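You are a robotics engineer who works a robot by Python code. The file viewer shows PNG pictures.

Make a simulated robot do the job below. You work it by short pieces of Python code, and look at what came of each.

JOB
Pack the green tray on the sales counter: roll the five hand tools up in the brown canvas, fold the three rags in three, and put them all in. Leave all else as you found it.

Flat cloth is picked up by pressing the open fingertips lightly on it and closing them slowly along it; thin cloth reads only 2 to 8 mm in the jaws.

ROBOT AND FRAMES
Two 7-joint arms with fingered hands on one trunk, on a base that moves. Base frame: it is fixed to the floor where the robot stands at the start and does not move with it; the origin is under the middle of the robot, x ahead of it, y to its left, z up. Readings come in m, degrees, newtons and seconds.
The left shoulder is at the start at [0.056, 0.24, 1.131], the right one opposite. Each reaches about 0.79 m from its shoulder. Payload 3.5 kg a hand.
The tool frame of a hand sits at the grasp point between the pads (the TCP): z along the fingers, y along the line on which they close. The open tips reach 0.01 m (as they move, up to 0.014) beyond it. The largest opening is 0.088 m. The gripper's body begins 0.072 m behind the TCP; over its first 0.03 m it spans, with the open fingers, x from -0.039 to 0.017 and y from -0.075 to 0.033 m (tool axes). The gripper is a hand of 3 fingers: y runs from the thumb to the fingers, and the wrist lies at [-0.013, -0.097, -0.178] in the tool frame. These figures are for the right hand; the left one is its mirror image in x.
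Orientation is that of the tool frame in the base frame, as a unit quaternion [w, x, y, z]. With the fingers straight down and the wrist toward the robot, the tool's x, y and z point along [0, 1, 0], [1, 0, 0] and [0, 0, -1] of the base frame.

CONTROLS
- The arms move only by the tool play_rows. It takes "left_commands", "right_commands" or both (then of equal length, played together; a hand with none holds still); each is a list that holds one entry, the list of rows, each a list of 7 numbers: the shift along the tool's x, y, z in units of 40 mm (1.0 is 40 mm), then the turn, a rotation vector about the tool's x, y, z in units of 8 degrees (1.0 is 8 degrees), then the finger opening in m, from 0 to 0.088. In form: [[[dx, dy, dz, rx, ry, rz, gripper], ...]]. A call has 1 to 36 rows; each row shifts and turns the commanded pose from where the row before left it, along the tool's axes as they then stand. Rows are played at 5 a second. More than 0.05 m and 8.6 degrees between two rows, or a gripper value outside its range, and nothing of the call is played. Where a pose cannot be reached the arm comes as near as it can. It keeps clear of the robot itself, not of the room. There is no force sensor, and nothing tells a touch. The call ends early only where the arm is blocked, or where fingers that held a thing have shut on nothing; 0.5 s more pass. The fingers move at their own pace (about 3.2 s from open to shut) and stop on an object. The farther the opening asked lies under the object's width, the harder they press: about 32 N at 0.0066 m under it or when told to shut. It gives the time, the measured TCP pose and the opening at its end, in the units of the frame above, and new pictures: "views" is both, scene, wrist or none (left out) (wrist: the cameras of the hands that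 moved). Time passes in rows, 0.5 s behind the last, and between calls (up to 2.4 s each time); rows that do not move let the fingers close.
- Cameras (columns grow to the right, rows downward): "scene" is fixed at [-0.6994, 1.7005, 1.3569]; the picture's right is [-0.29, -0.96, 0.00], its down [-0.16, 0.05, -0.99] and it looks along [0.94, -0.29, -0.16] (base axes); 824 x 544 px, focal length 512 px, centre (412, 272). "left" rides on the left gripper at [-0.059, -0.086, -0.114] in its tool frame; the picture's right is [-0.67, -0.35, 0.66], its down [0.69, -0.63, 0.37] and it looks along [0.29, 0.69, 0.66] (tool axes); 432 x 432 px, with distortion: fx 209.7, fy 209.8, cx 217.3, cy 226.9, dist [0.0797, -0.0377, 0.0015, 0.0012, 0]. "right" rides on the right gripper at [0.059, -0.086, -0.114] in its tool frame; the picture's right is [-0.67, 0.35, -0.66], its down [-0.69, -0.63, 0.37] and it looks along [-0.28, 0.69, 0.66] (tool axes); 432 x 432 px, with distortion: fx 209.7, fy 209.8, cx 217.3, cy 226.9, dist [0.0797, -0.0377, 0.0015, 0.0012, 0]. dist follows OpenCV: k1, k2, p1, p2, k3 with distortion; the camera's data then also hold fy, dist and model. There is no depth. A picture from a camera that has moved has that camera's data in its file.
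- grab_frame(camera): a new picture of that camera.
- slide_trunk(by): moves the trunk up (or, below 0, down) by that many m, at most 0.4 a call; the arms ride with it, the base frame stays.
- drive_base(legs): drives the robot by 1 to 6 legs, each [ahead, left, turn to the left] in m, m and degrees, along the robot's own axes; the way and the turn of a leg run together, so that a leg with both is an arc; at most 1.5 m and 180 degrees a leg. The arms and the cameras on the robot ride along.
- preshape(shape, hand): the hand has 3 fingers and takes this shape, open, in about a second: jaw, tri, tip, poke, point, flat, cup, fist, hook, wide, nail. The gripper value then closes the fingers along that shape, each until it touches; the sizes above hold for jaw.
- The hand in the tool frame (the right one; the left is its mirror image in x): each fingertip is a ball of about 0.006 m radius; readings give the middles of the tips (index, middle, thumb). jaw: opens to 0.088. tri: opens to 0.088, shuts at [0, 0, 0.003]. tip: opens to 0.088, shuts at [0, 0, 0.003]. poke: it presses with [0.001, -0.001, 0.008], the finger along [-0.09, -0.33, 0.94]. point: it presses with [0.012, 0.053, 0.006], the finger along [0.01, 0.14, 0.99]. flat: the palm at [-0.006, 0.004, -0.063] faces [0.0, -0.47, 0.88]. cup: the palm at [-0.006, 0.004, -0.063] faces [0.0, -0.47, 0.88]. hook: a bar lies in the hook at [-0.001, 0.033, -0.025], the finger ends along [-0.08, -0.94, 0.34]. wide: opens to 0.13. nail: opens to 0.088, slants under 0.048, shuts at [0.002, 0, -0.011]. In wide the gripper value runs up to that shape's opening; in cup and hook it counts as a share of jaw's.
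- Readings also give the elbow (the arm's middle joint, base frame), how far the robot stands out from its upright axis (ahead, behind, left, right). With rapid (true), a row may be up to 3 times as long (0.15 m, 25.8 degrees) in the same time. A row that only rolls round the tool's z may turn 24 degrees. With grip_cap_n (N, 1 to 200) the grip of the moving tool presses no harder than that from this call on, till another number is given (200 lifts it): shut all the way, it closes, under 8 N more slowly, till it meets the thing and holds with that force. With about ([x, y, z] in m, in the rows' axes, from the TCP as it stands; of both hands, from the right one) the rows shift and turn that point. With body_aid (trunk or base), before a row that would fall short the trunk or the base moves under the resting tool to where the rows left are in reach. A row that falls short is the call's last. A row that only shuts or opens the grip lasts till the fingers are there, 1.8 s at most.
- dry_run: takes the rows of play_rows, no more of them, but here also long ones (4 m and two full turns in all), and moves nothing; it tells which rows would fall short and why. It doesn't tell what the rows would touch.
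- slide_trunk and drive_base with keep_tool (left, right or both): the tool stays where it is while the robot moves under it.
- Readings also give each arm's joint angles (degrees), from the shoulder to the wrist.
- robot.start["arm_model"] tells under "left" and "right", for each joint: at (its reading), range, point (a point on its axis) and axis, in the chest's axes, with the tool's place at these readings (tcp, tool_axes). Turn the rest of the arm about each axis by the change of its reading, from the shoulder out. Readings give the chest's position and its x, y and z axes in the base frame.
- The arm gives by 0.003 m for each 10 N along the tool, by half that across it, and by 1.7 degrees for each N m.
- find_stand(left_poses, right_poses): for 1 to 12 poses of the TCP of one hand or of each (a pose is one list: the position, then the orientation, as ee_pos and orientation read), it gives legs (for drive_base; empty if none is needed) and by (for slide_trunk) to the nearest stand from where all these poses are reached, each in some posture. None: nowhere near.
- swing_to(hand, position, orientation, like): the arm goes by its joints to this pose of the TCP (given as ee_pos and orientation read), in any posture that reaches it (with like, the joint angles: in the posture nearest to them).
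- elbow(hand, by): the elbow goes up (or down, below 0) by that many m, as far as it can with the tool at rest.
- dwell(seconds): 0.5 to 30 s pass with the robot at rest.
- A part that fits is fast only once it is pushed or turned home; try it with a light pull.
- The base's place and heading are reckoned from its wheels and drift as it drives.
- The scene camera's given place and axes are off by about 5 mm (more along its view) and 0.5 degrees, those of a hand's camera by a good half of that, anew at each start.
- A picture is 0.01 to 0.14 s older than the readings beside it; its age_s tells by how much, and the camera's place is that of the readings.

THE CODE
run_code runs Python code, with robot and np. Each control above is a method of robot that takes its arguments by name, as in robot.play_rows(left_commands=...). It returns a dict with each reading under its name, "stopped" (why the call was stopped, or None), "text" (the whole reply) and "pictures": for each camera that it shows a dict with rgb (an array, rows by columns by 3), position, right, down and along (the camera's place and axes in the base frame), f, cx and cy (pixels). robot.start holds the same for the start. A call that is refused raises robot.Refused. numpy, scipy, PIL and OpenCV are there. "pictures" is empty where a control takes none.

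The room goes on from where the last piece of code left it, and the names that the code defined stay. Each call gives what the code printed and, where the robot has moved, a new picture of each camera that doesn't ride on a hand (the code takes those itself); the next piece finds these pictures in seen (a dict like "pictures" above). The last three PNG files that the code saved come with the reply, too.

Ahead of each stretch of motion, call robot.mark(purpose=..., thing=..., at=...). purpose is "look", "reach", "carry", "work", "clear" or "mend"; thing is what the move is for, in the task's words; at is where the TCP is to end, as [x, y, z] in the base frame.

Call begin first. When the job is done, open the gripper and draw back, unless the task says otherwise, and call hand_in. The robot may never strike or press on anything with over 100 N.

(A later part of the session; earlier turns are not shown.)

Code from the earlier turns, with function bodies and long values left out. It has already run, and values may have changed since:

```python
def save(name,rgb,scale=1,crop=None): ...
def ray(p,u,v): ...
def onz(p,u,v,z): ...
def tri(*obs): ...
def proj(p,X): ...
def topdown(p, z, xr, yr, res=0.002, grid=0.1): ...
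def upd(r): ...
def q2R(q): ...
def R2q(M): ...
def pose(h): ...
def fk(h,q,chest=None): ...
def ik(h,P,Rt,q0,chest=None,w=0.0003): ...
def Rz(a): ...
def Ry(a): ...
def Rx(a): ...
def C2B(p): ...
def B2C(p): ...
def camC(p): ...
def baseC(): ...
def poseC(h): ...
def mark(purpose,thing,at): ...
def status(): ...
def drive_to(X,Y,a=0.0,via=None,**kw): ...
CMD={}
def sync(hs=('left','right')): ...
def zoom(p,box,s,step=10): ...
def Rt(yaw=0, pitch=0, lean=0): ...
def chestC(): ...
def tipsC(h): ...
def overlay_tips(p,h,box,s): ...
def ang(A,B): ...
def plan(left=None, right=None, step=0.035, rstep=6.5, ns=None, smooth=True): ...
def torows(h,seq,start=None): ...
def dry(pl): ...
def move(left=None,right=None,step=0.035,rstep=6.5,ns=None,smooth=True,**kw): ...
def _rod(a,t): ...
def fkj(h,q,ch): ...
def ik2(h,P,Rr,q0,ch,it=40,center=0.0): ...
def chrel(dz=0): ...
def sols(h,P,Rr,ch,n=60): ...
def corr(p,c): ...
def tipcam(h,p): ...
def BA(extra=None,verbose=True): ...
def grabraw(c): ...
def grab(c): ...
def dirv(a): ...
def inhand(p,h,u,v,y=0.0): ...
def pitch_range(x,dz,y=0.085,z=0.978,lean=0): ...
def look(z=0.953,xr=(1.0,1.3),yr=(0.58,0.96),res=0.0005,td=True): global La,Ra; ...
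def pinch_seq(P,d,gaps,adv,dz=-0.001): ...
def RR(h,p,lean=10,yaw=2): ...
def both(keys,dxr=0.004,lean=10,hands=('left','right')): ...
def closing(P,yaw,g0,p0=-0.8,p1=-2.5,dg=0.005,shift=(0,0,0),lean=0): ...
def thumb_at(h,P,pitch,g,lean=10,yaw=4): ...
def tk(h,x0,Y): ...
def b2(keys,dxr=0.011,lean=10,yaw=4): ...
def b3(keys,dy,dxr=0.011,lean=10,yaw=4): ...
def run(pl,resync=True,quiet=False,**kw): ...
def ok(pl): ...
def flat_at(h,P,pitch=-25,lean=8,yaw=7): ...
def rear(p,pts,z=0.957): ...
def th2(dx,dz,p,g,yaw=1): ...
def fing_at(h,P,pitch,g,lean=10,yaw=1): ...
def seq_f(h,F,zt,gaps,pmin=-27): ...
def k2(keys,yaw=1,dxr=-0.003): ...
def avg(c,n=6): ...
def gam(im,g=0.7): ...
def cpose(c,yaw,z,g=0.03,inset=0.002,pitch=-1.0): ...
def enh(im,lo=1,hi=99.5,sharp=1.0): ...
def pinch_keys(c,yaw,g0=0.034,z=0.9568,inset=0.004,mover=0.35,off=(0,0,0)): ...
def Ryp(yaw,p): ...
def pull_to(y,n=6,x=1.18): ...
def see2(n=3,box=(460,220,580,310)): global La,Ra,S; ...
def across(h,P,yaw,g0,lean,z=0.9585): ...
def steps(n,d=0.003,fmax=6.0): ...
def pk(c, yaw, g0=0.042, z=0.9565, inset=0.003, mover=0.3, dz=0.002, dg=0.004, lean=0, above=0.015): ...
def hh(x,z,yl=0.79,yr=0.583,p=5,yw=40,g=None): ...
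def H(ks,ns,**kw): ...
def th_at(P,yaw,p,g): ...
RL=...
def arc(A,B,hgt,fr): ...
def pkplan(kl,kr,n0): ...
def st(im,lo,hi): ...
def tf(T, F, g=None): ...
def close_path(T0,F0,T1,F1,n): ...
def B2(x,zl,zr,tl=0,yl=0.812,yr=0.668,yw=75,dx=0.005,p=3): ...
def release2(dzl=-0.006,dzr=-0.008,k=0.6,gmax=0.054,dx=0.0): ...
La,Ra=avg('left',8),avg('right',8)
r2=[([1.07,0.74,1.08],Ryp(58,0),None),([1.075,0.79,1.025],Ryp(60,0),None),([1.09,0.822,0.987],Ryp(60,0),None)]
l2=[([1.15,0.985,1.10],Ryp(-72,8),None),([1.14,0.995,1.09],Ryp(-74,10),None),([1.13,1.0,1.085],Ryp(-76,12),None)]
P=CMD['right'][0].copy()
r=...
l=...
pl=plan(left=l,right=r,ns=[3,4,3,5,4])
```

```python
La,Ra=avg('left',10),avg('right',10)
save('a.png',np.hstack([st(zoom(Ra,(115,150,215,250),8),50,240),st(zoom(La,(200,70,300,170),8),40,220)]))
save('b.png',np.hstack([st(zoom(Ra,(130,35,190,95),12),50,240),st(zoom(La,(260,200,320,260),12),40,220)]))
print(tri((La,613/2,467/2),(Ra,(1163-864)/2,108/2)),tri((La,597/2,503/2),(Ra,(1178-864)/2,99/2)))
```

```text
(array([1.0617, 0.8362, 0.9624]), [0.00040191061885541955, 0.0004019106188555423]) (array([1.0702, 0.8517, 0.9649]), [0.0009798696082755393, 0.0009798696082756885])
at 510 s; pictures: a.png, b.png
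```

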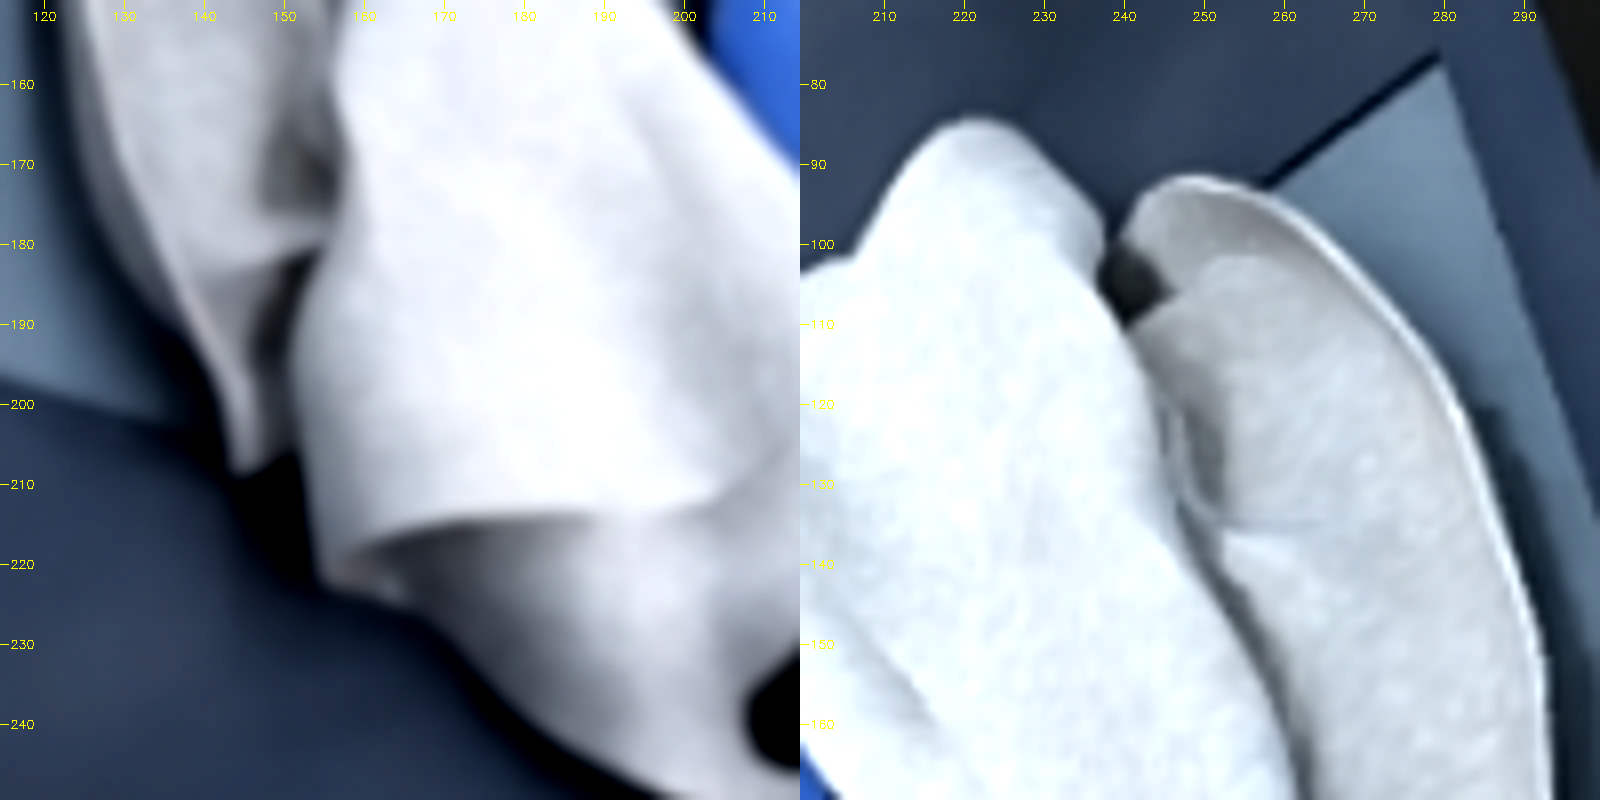

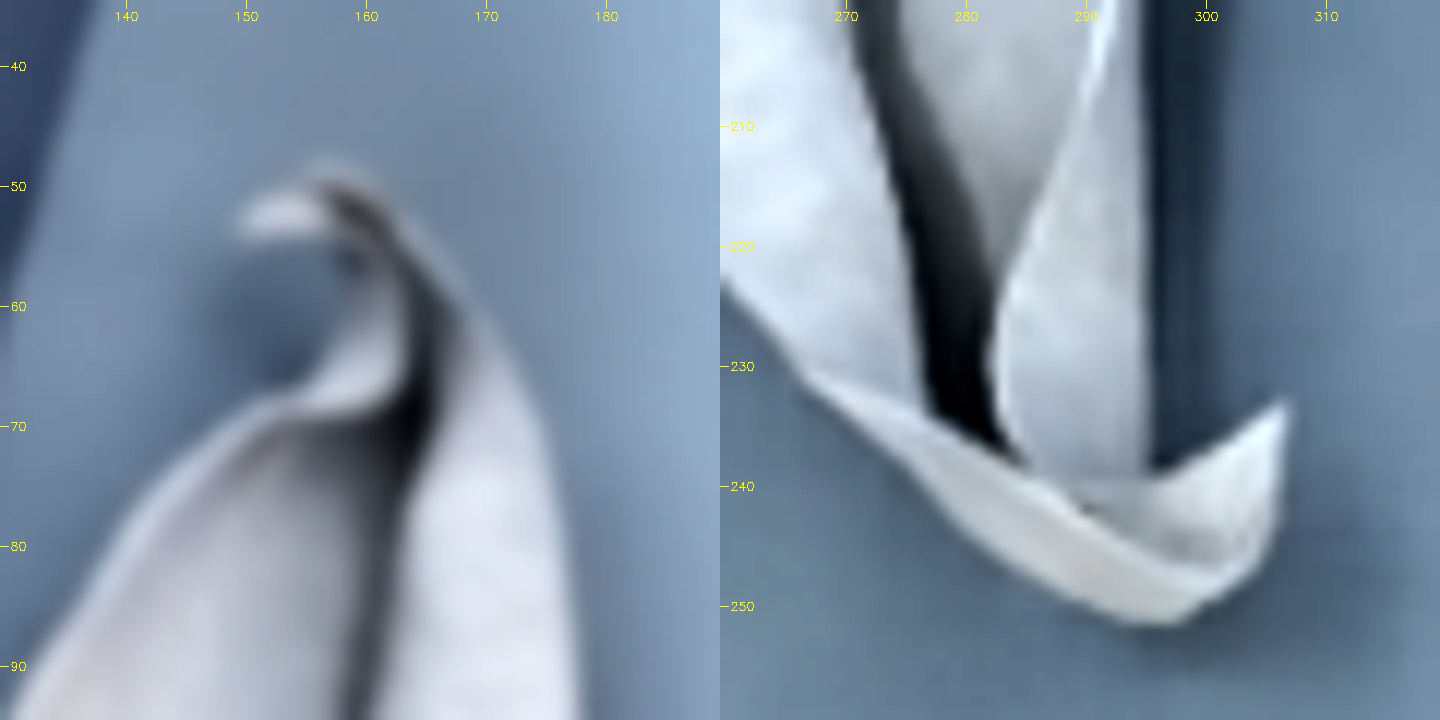

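```python
def epi(p1,u,v,p2,zs): return [(z,onz(p1,u,v,z).round(3)[:2].tolist(),proj(p2,onz(p1,u,v,z)[None])[0].round(1).tolist()) for z in zs]
for n,(u,v) in dict(w1=(144.5,208),hem1=(142,195),hem2=(136,183),hem3=(130,168),W3=(156,222),lobe=(151,196),rid=(143,183),rid2=(155,180),low=(150,205)).items():
    print(n);[print('   ',e) for e in epi(Ra,u,v,La,[0.953,0.962,0.97,0.98])]
```

```text
w1
    (0.953, [1.106, 0.61], [242.5, 101.6])
    (0.962, [1.104, 0.606], [240.2, 94.2])
    (0.97, [1.102, 0.603], [238.2, 87.3])
    (0.98, [1.099, 0.598], [235.5, 78.3])
hem1
    (0.953, [1.099, 0.626], [247.5, 106.3])
    (0.962, [1.097, 0.621], [245.1, 98.6])
    (0.97, [1.096, 0.617], [242.9, 91.5])
    (0.98, [1.094, 0.612], [240.0, 82.2])
hem2
    (0.953, [1.089, 0.638], [254.9, 108.3])
    (0.962, [1.088, 0.633], [252.3, 100.3])
    (0.97, [1.086, 0.629], [249.9, 93.0])
    (0.98, [1.085, 0.623], [246.8, 83.3])
hem3
    (0.953, [1.079, 0.654], [263.7, 112.1])
    (0.962, [1.077, 0.649], [260.9, 103.8])
    (0.97, [1.077, 0.644], [258.2, 96.0])
    (0.98, [1.075, 0.637], [254.8, 86.0])
W3
    (0.953, [1.123, 0.597], [232.0, 102.6])
    (0.962, [1.12, 0.594], [230.0, 95.5])
    (0.97, [1.118, 0.591], [228.2, 88.9])
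    (0.98, [1.114, 0.587], [225.8, 80.2])
lobe
    (0.953, [1.11, 0.629], [241.4, 112.3])
    (0.962, [1.107, 0.624], [239.2, 104.6])
    (0.97, [1.106, 0.62], [237.1, 97.5])
    (0.98, [1.103, 0.615], [234.4, 88.2])
rid
    (0.953, [1.097, 0.642], [250.3, 113.5])
    (0.962, [1.095, 0.637], [247.8, 105.5])
    (0.97, [1.094, 0.632], [245.5, 98.1])
    (0.98, [1.092, 0.626], [242.6, 88.5])
rid2
    (0.953, [1.11, 0.653], [243.1, 124.6])
    (0.962, [1.108, 0.647], [240.8, 116.5])
    (0.97, [1.106, 0.642], [238.6, 109.0])
    (0.98, [1.103, 0.636], [235.8, 99.2])
low
    (0.953, [1.111, 0.616], [239.8, 106.9])
    (0.962, [1.109, 0.612], [237.6, 99.4])
    (0.97, [1.107, 0.608], [235.6, 92.4])
    (0.98, [1.104, 0.604], [232.9, 83.4])
at 510 s; pictures: none, as the robot has not moved
```

```python
nr=dirv(36);FP=np.array([1.083,0.635,0.0])
cr=close_path(FP-0.021*nr+[0,0,0.9575],FP+0.011*nr+[0,0,0.958],FP-0.013*nr+[0,0,0.9575],FP+0.010*nr+[0,0,0.958],2)
nl=dirv(-12);FL=np.array([1.076,0.842,0.0])
cl=close_path(FL-0.024*nl+[0,0,0.9565],FL+0.021*nl+[0,0,0.957],FL-0.012*nl+[0,0,0.9565],FL+0.012*nl+[0,0,0.957],4)
print(cr[0][0],cr[0][2],cl[0][0],cl[0][2])
pl=plan(left=[(cl[0][0]+[0.004,0.003,0.03],cl[0][1],cl[0][2])],right=[(cr[0][0]+[0,0,0.03],cr[0][1],cr[0][2])],ns=[8])
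full=plan(left=[(cl[0][0]+[0.004,0.003,0.03],cl[0][1],cl[0][2])]+cl[:1]+cl[-1:],right=[(cr[0][0]+[0,0,0.03],cr[0][1],cr[0][2])]+cr[:1]+cr[-1:],ns=[8,3,2])
if ok(full):
    mark('reach','near corners of the white rag',cr[0][0])
    run(pl);see2(5,None)
    for h in('left','right'):print(tipsC(h))
    save('b.png',np.hstack([topdown(La,0.96,(1.03,1.15),(0.78,0.90),0.0002,0.02),topdown(Ra,0.965,(1.03,1.15),(0.57,0.69),0.0002,0.02)]))
```

```text
[1.0789 0.632  0.9602] 0.02000390601161071 [1.0745 0.8423 0.9592] 0.03300277769204918
left [1.0778 0.8458 0.9902] err mm [-0.6  0.4  1. ] deg 0.1 gap 0.0312 q [  8.  72. -24. 137.  58. -75.  68.] elb [0.79 1.09 1.17]
right [1.0772 0.6323 0.9904] err mm [-1.6  0.3  0.2] deg 0.4 gap 0.0186 q [ 81.  30. -91. 119.  56. -79. 108.] elb [1.06 0.29 1.24]
[[1.0984 0.8369 0.9873]
 [1.102  0.8496 0.9868]
 [1.0559 0.8508 0.9876]]
[[1.0876 0.6458 0.9871]
 [1.0958 0.6344 0.9884]
 [1.0636 0.6219 0.9866]]
at 512 s; pictures: scene, c.png, b.png
```

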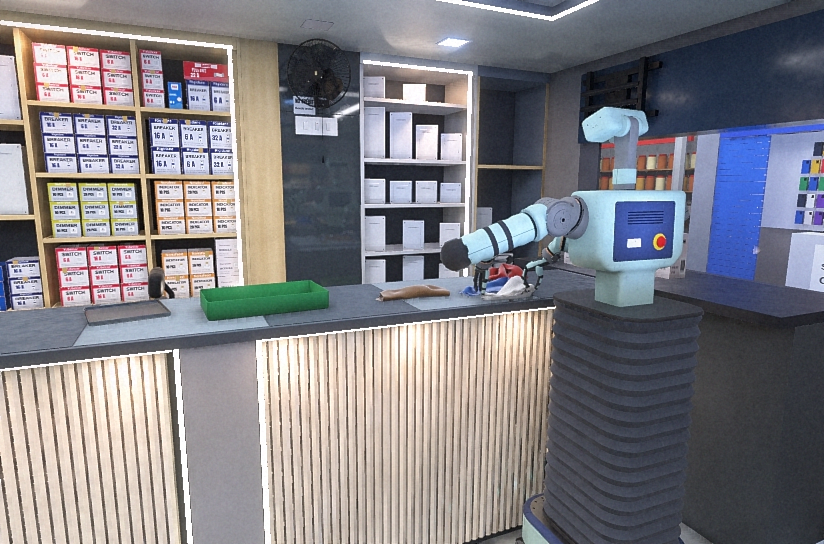

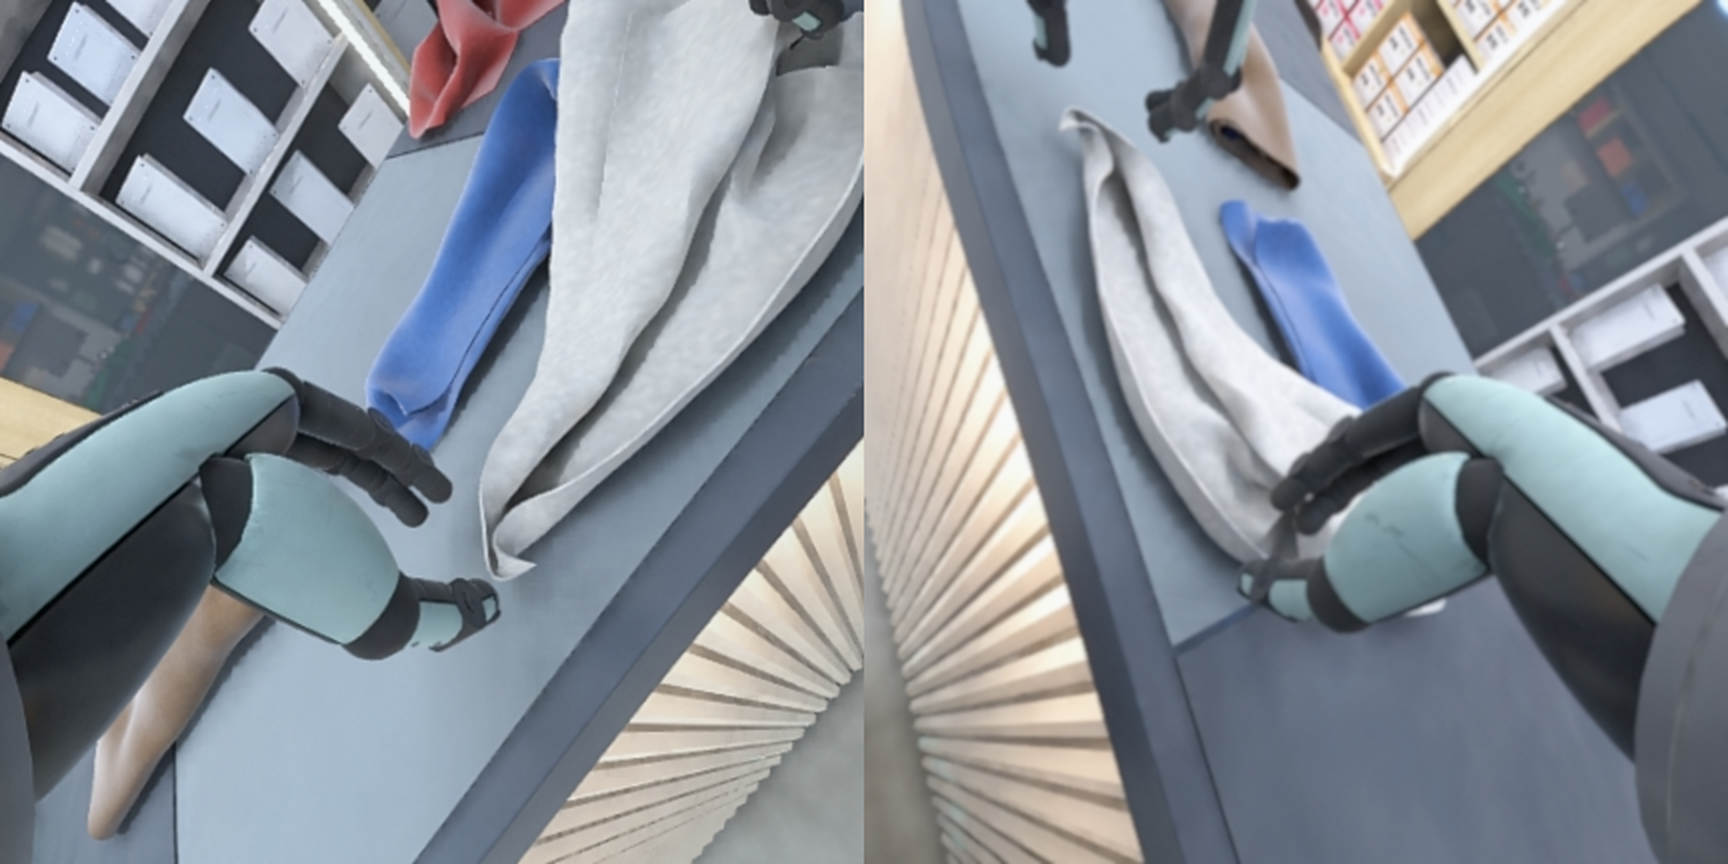

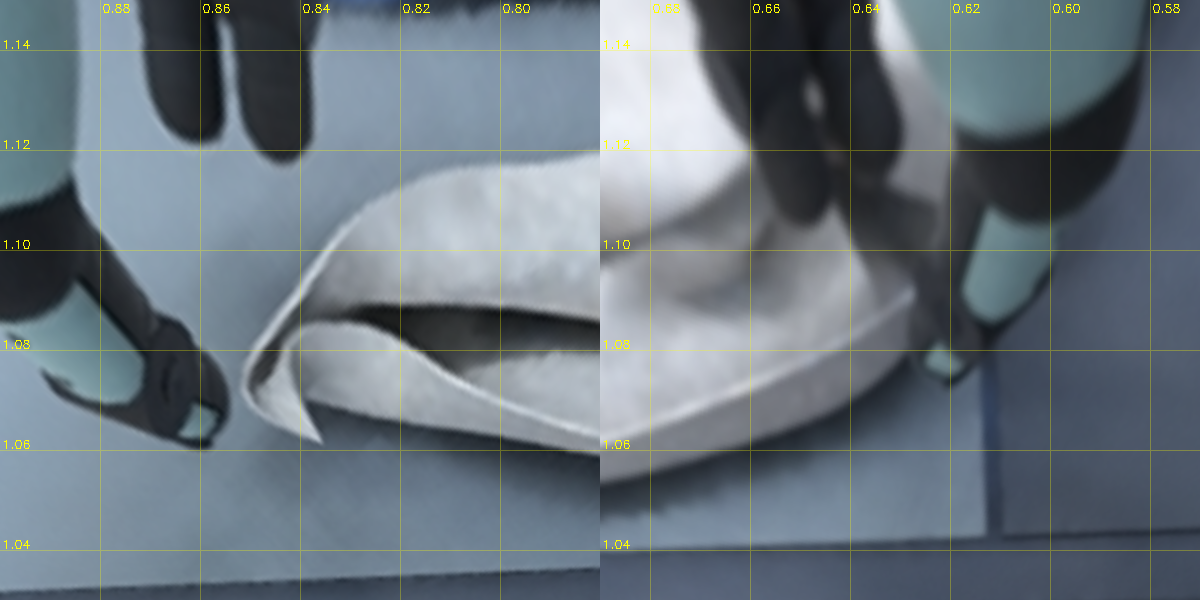

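```python
cl2=[(k[0]+[0.001,-0.002,0],k[1],k[2]) for k in cl];cr2=[(k[0]+[0.0015,0,0],k[1],k[2]) for k in cr]
kl=cl2+[(None,None,0.0)];kr=[cr2[0]]*3+cr2[1:]+[(None,None,0.0)]
pl=plan(left=kl,right=kr,ns=[3,1,1,1,1,2],smooth=False)
if ok(pl):
    run(pl,grip_cap_n=18);see2(4,None)
```

```text
left [1.0762 0.8407 0.9602] err mm [-0.7  0.7  1. ] deg 0.3 gap 0.0048 q [  5.  67. -26. 135.  50. -72.  67.] elb [0.78 1.08 1.14]
right [1.0817 0.6343 0.9601] err mm [-1.5  0.3 -0.1] deg 0.3 gap 0.0078 q [ 78.  28. -94. 116.  49. -77. 108.] elb [1.05 0.29 1.22]
at 516 s; pictures: scene, c.png
```

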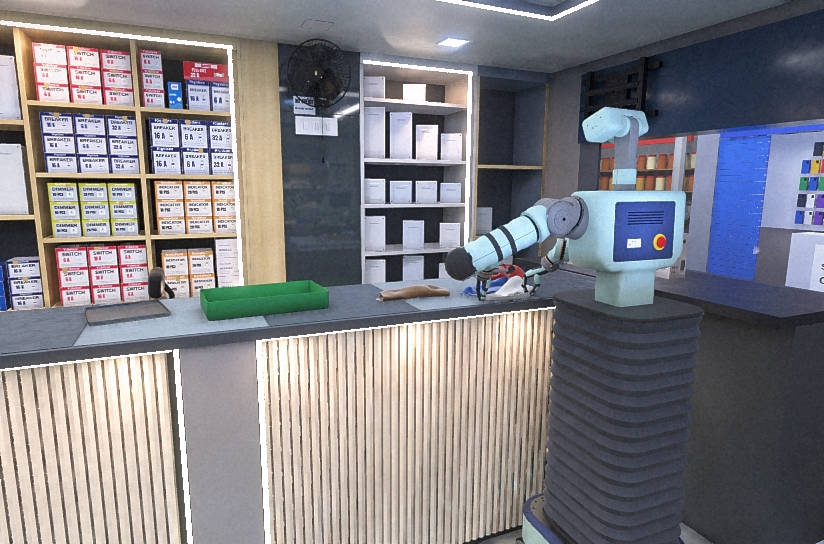

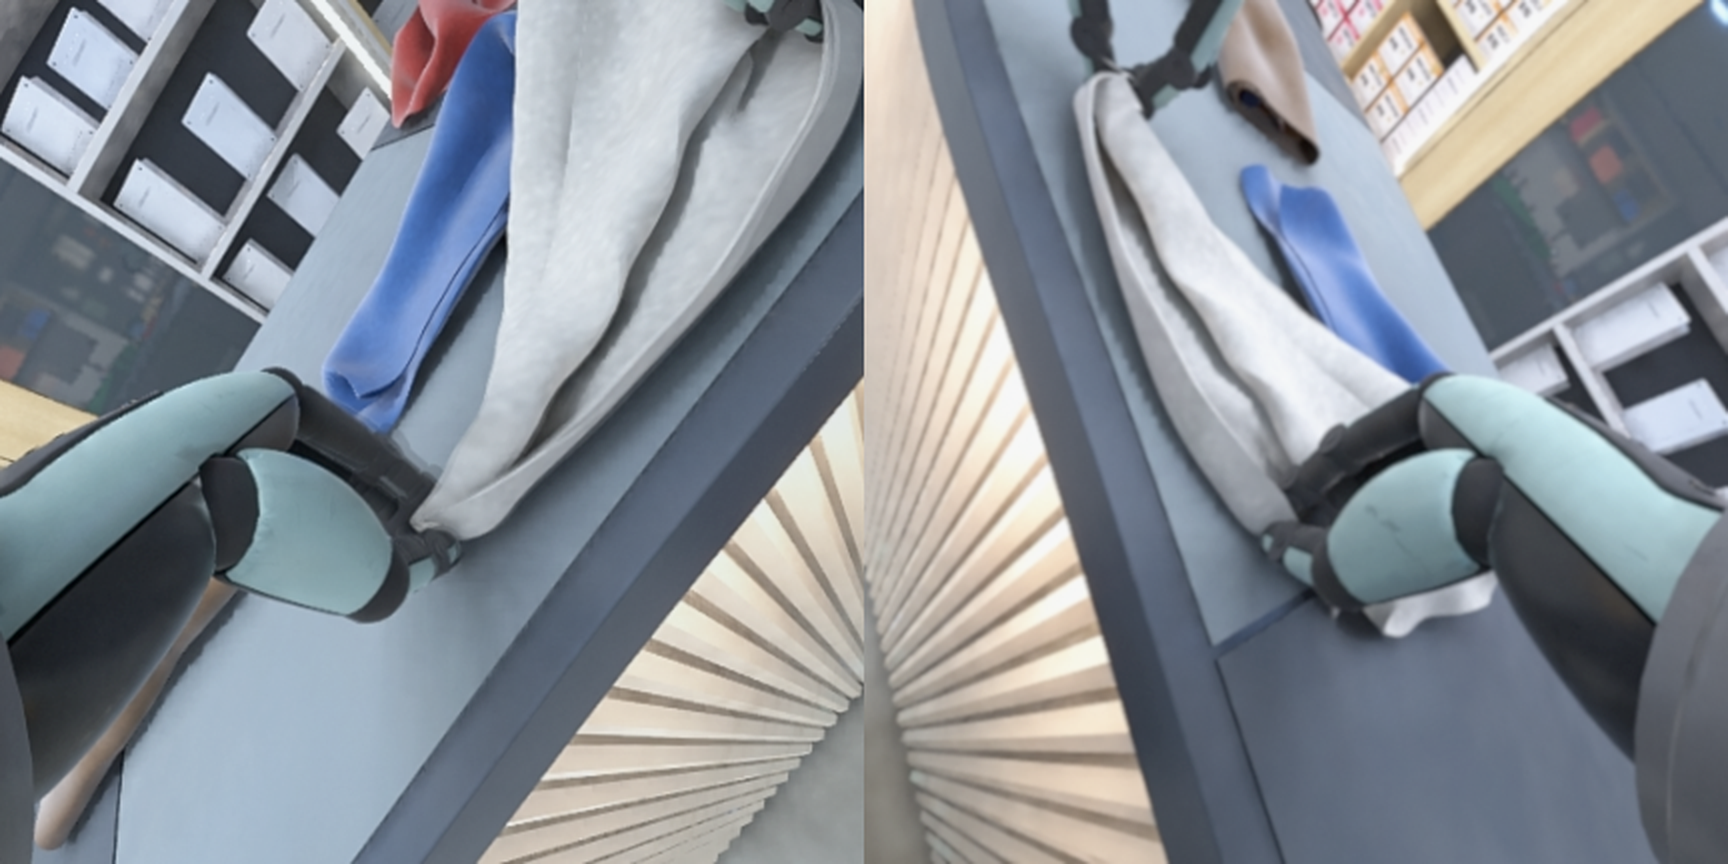

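```python
mark('work','fold the white rag in three',[1.15,0.83,1.19])
l=[([1.078,0.84,0.985],None,None),([1.11,0.837,1.09],Ryp(-28,2),None),([1.14,0.83,1.18],Ryp(-35,4),None)]
r=[([1.085,0.634,0.985],None,None),([1.115,0.632,1.075],Ryp(36,2),None),([1.155,0.63,1.135],Ryp(36,4),None)]
pl=plan(left=l,right=r,ns=[3,5,5])
if ok(pl): run(pl);see2(4,(450,200,570,310))
```

```text
left [1.1392 0.83   1.1802] err mm [-0.8 -0.   0.2] deg 0.3 gap 0.0 q [ 51.  79. -26. 120. 116. -91.  43.] elb [0.88 1.08 1.28]
right [1.1542 0.6303 1.1356] err mm [-0.8  0.3  0.6] deg 0.4 gap 0.0051 q [ 99.  37. -80. 105.  93. -75.  81.] elb [1.05 0.28 1.35]
at 519 s; pictures: scene, c.png, a.png
```

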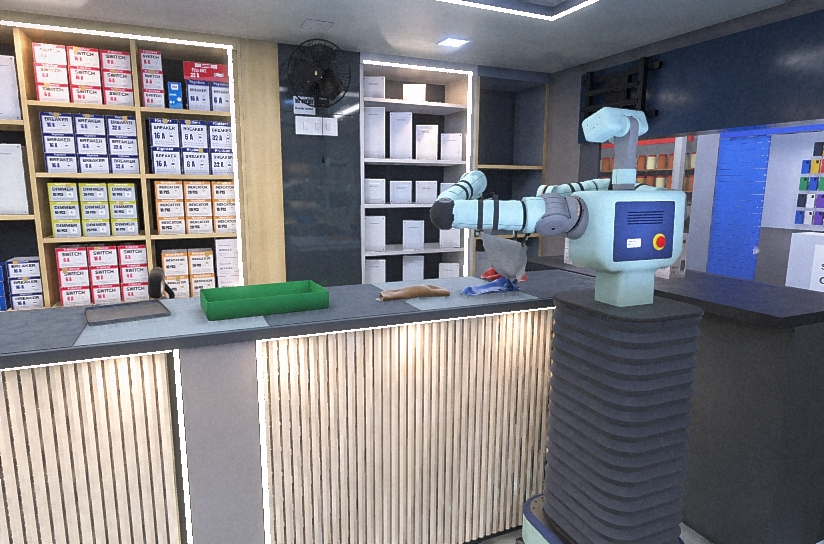

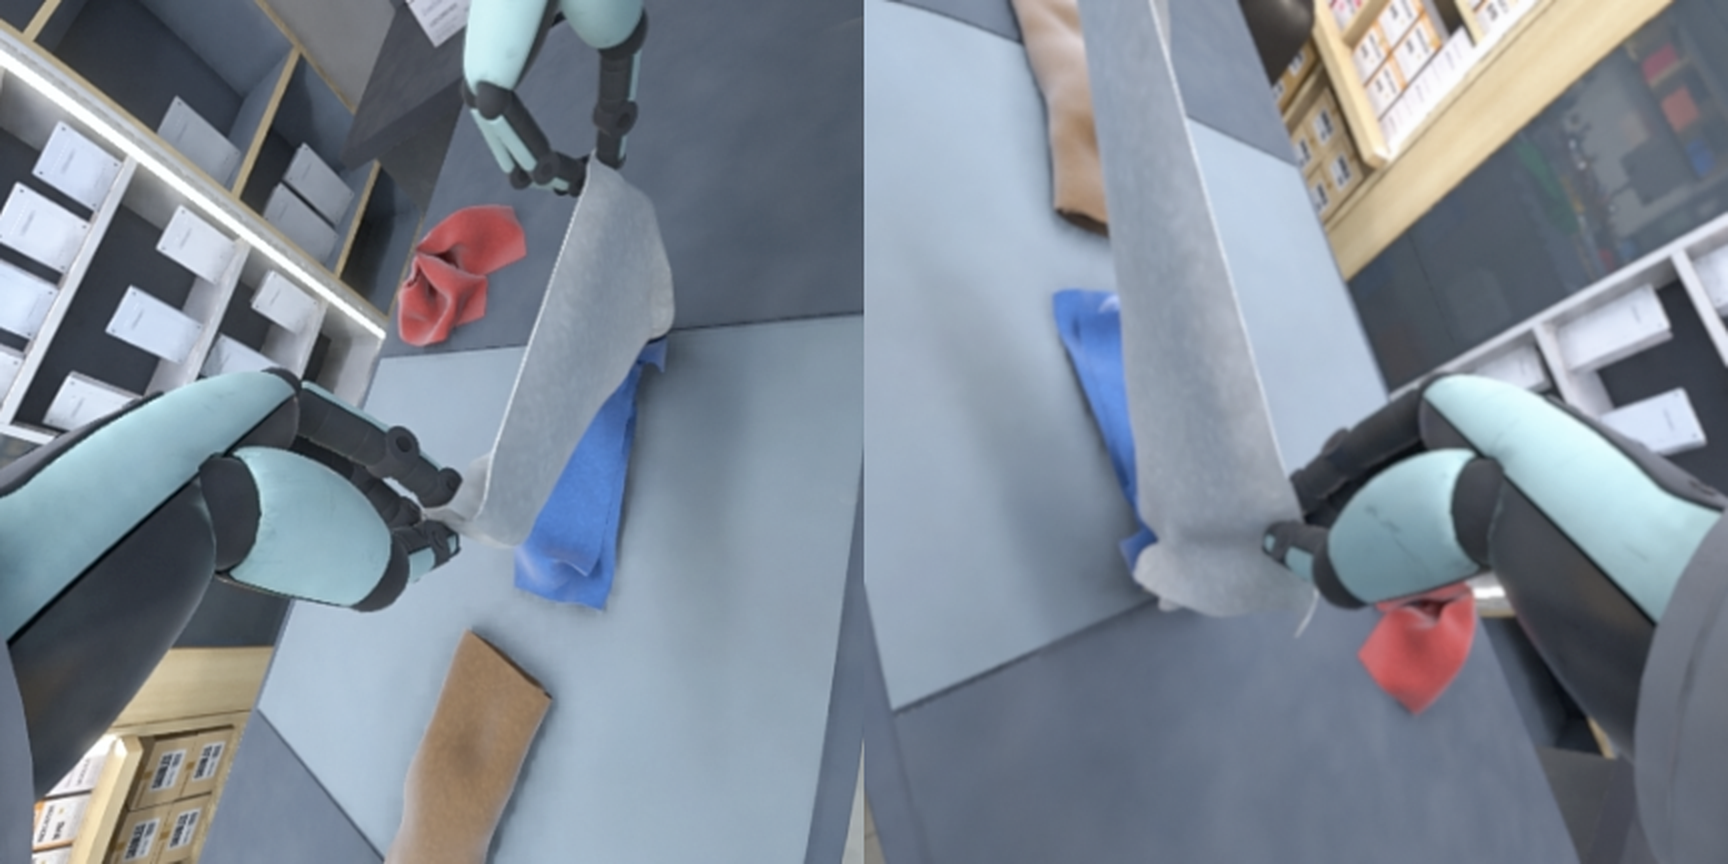

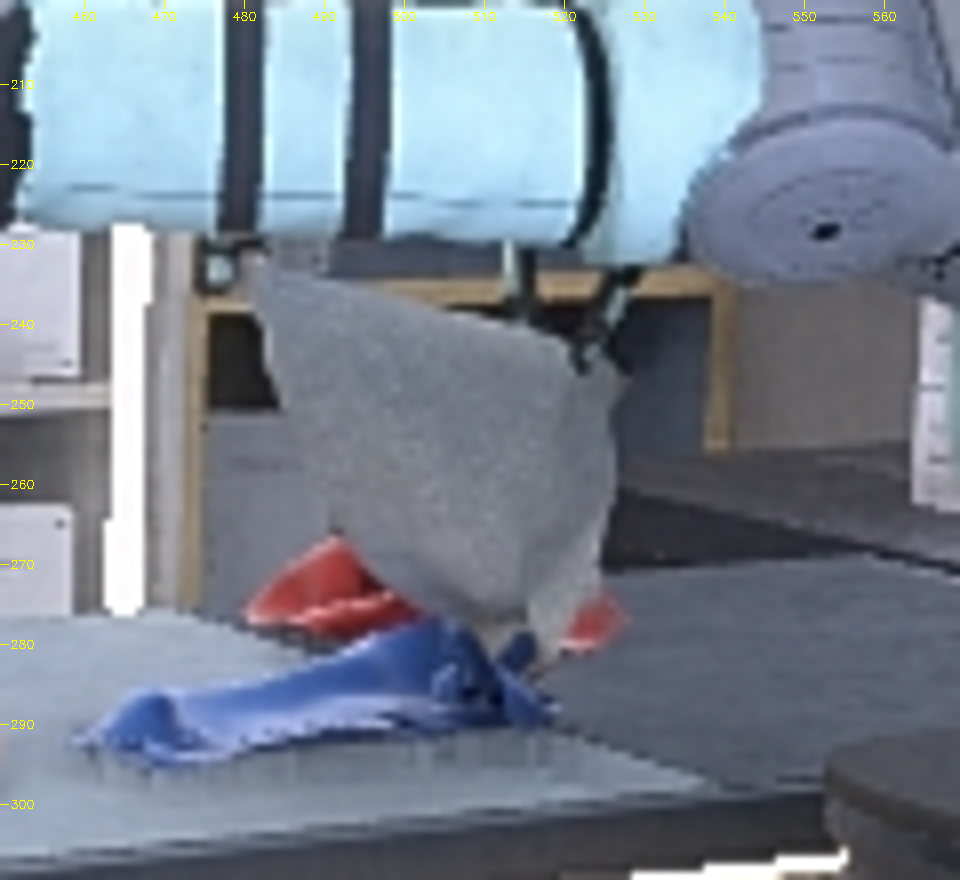

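```python
l=[([1.18,0.80,1.215],Ryp(-50,4),None),([1.225,0.775,1.245],RL(-60,-3,4),None)]
r=[([1.185,0.625,1.152],Ryp(45,4),None),([1.225,0.62,1.168],RL(50,-3,4),None)]
pl=plan(left=l,right=r,ns=[4,4])
if ok(pl): run(pl);see2(4,(450,200,570,310))
```

```text
left [1.2251 0.7747 1.2451] err mm [ 0.1 -0.3  0.1] deg 0.2 gap 0.0 q [  72.   58.  -32.   91.  127. -107.   19.] elb [0.99 1.   1.28]
right [1.2243 0.6195 1.1679] err mm [-0.7 -0.5 -0.1] deg 0.3 gap 0.0051 q [ 96.  36. -73.  89. 102. -71.  46.] elb [1.05 0.28 1.34]
at 521 s; pictures: scene, c.png, a.png
```

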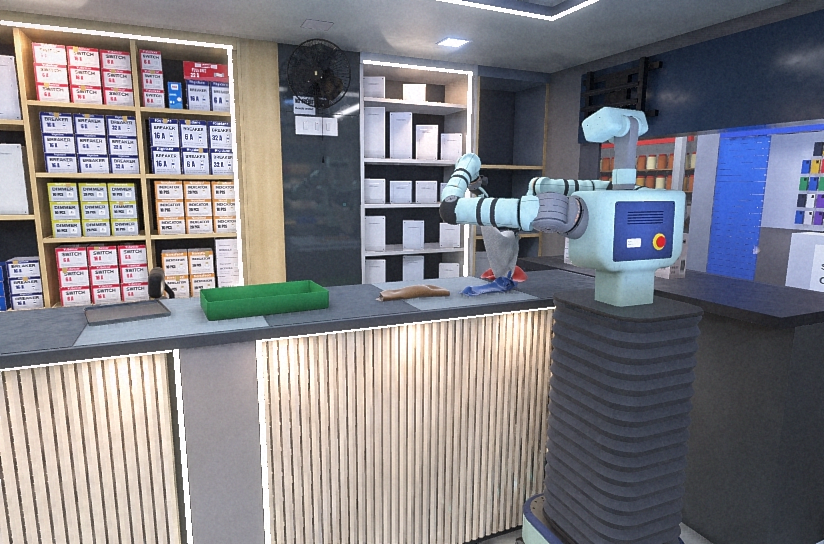

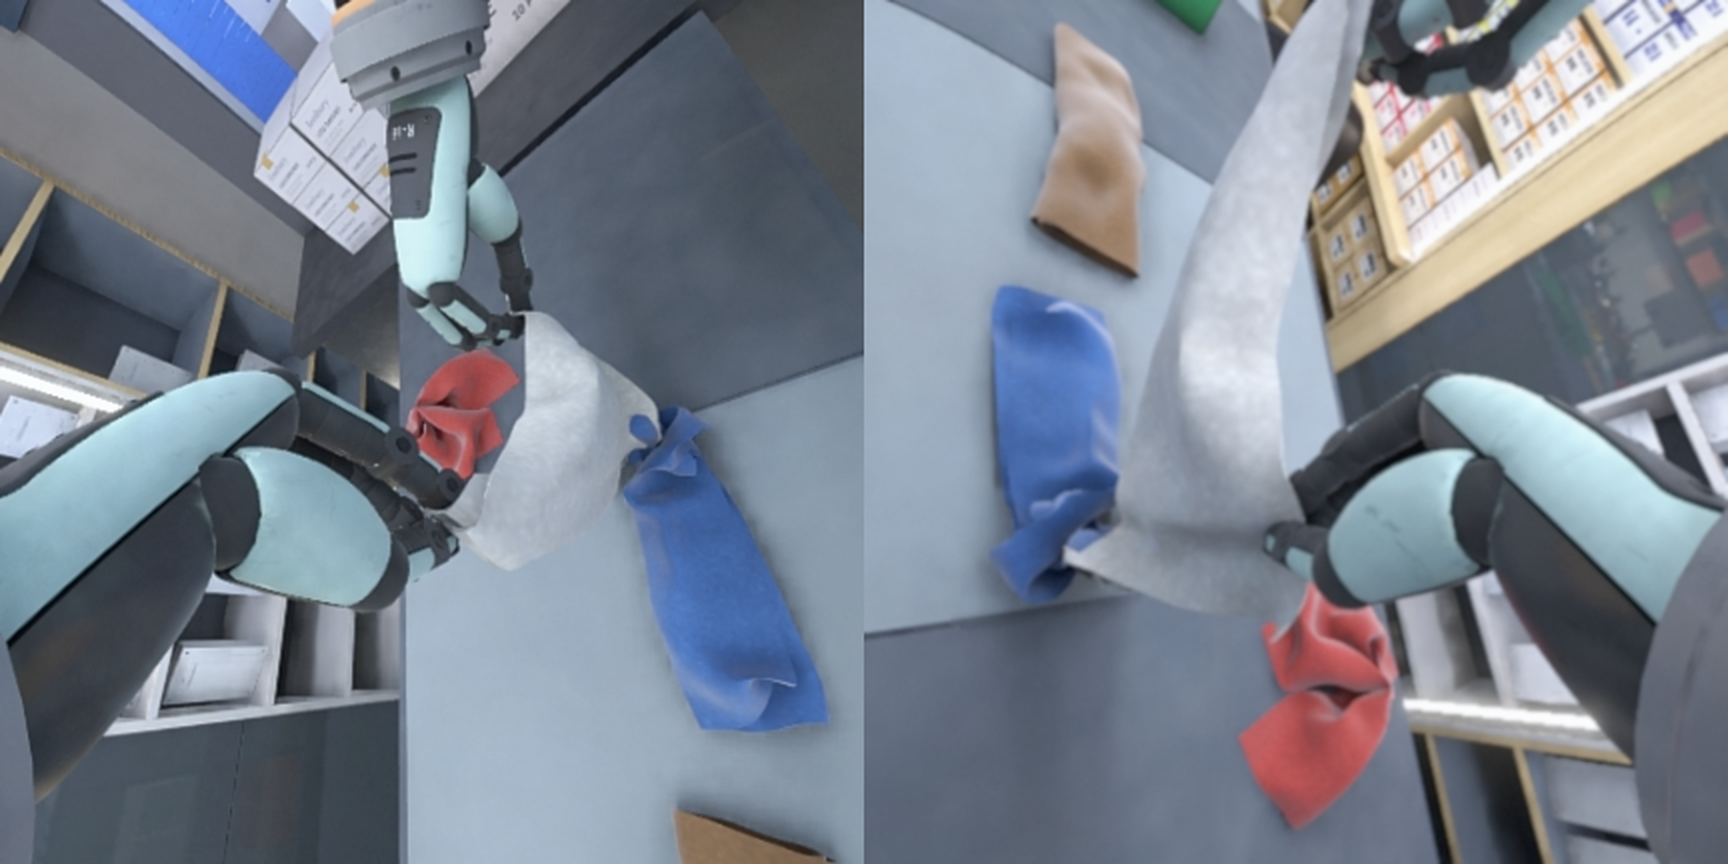

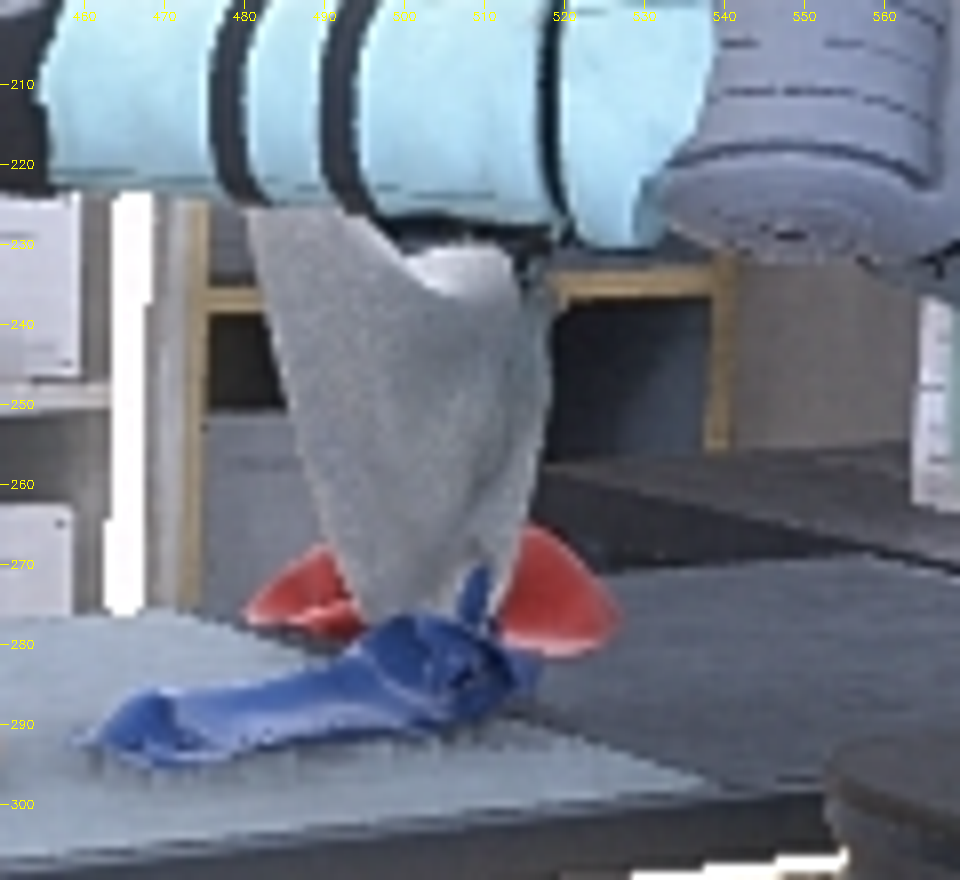

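```python
La,Ra=avg('left',10),avg('right',10);S=avg('scene',10)
save('a.png',np.hstack([st(zoom(Ra,(55,215,165,315),8),30,230),st(zoom(La,(275,170,375,270),8),30,220)]))
save('b.png',zoom(S,(470,220,530,295),14))
```

```text
at 521 s; pictures: a.png, b.png
```

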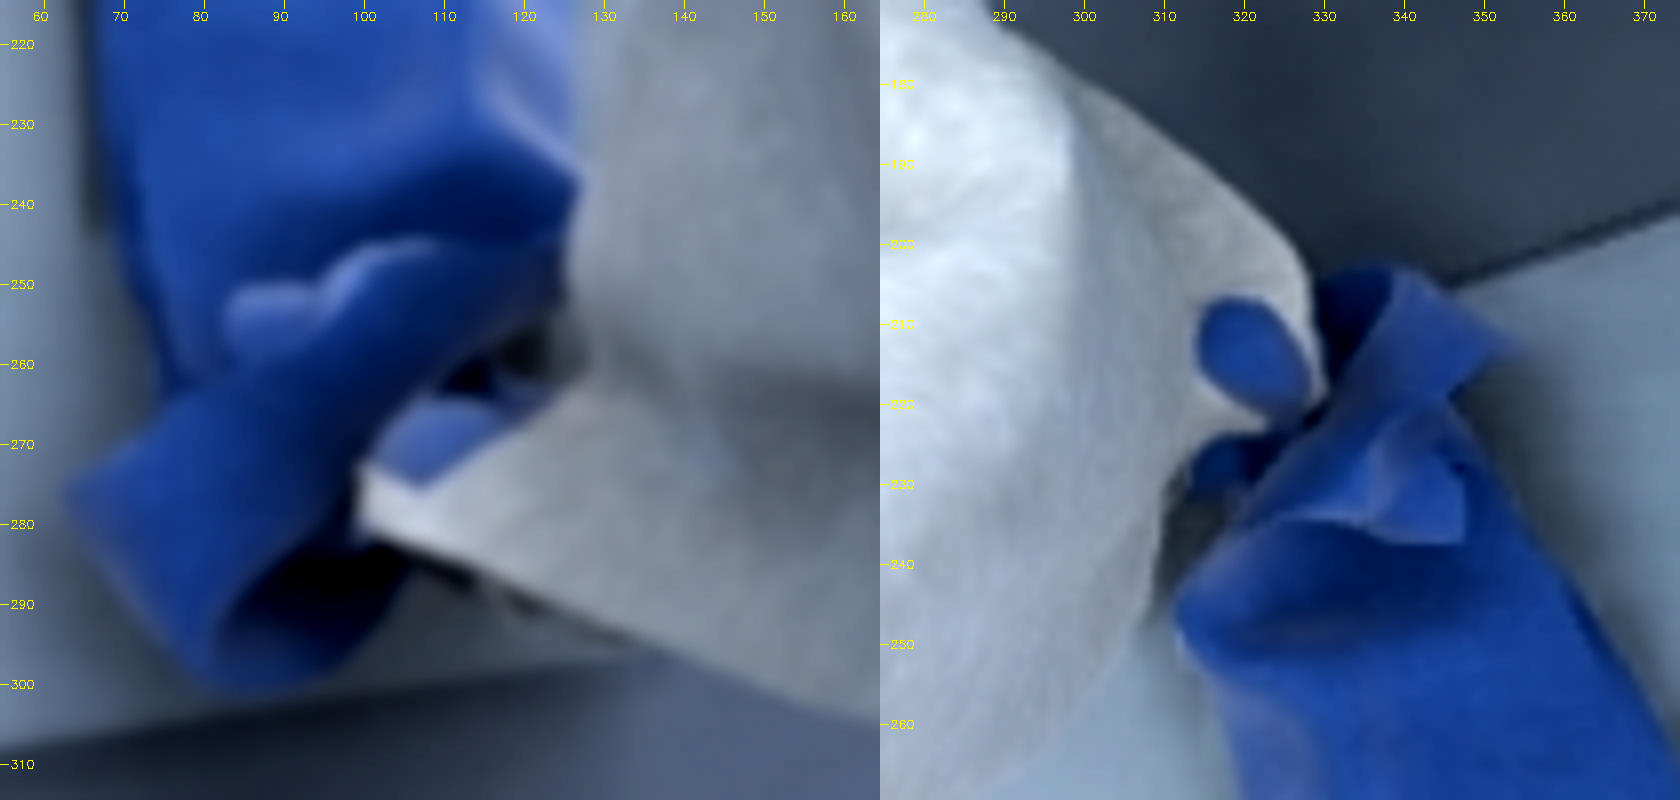

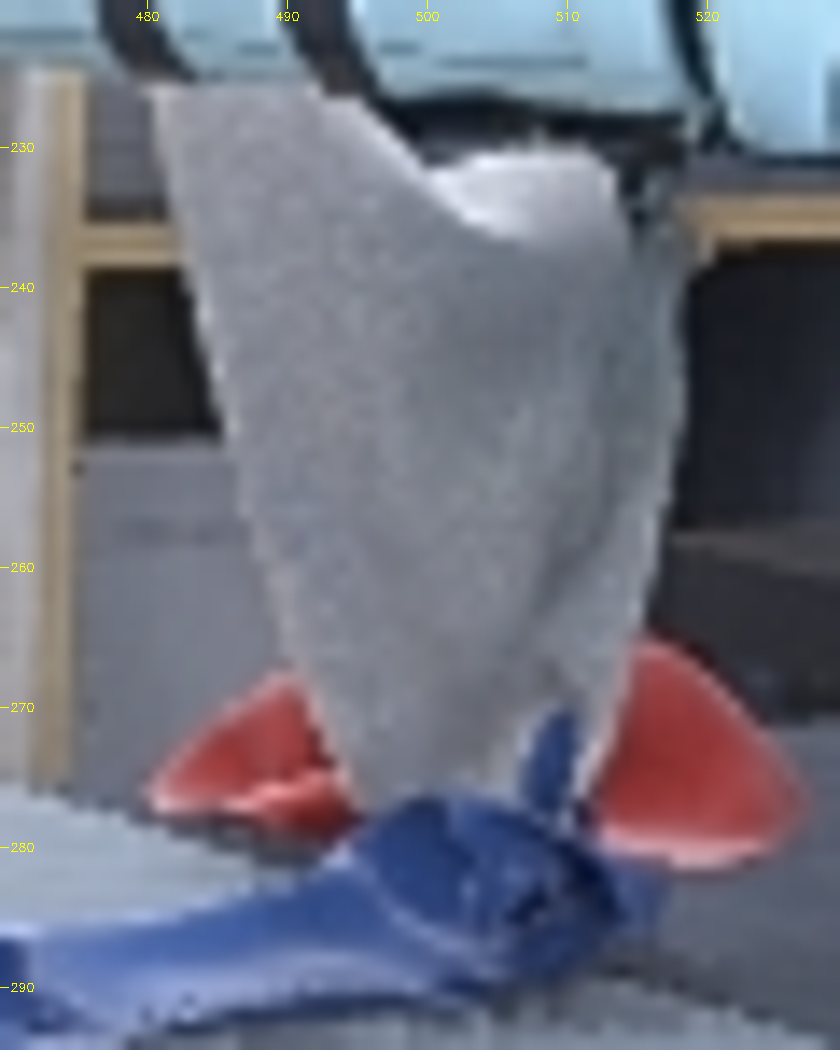

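```python
l=[([1.16,0.81,1.16],Ryp(-35,4),None),([1.10,0.825,1.07],Ryp(-15,5),None),([1.08,0.828,1.02],Ryp(-8,5),None)]
r=[([1.165,0.62,1.125],Ryp(42,4),None),([1.11,0.62,1.06],Ryp(38,4),None),([1.085,0.62,1.02],Ryp(36,2),None)]
pl=plan(left=l,right=r,ns=[4,4,3])
if ok(pl):
    mark('mend','free the fourth corner of the white rag',[1.08,0.828,1.02])
    run(pl);see2(6,(450,220,570,310))
```

```text
left [1.0793 0.8288 1.0202] err mm [-0.7  0.8  0.2] deg 0.1 gap 0.0 q [ 28.  76. -36. 138.  73. -86.  83.] elb [0.84 1.09 1.21]
right [1.0833 0.6209 1.0204] err mm [-1.7  0.9  0.4] deg 0.3 gap 0.0048 q [ 86.  33. -88. 119.  68. -78. 103.] elb [1.06 0.28 1.28]
at 524 s; pictures: scene, c.png, a.png
```

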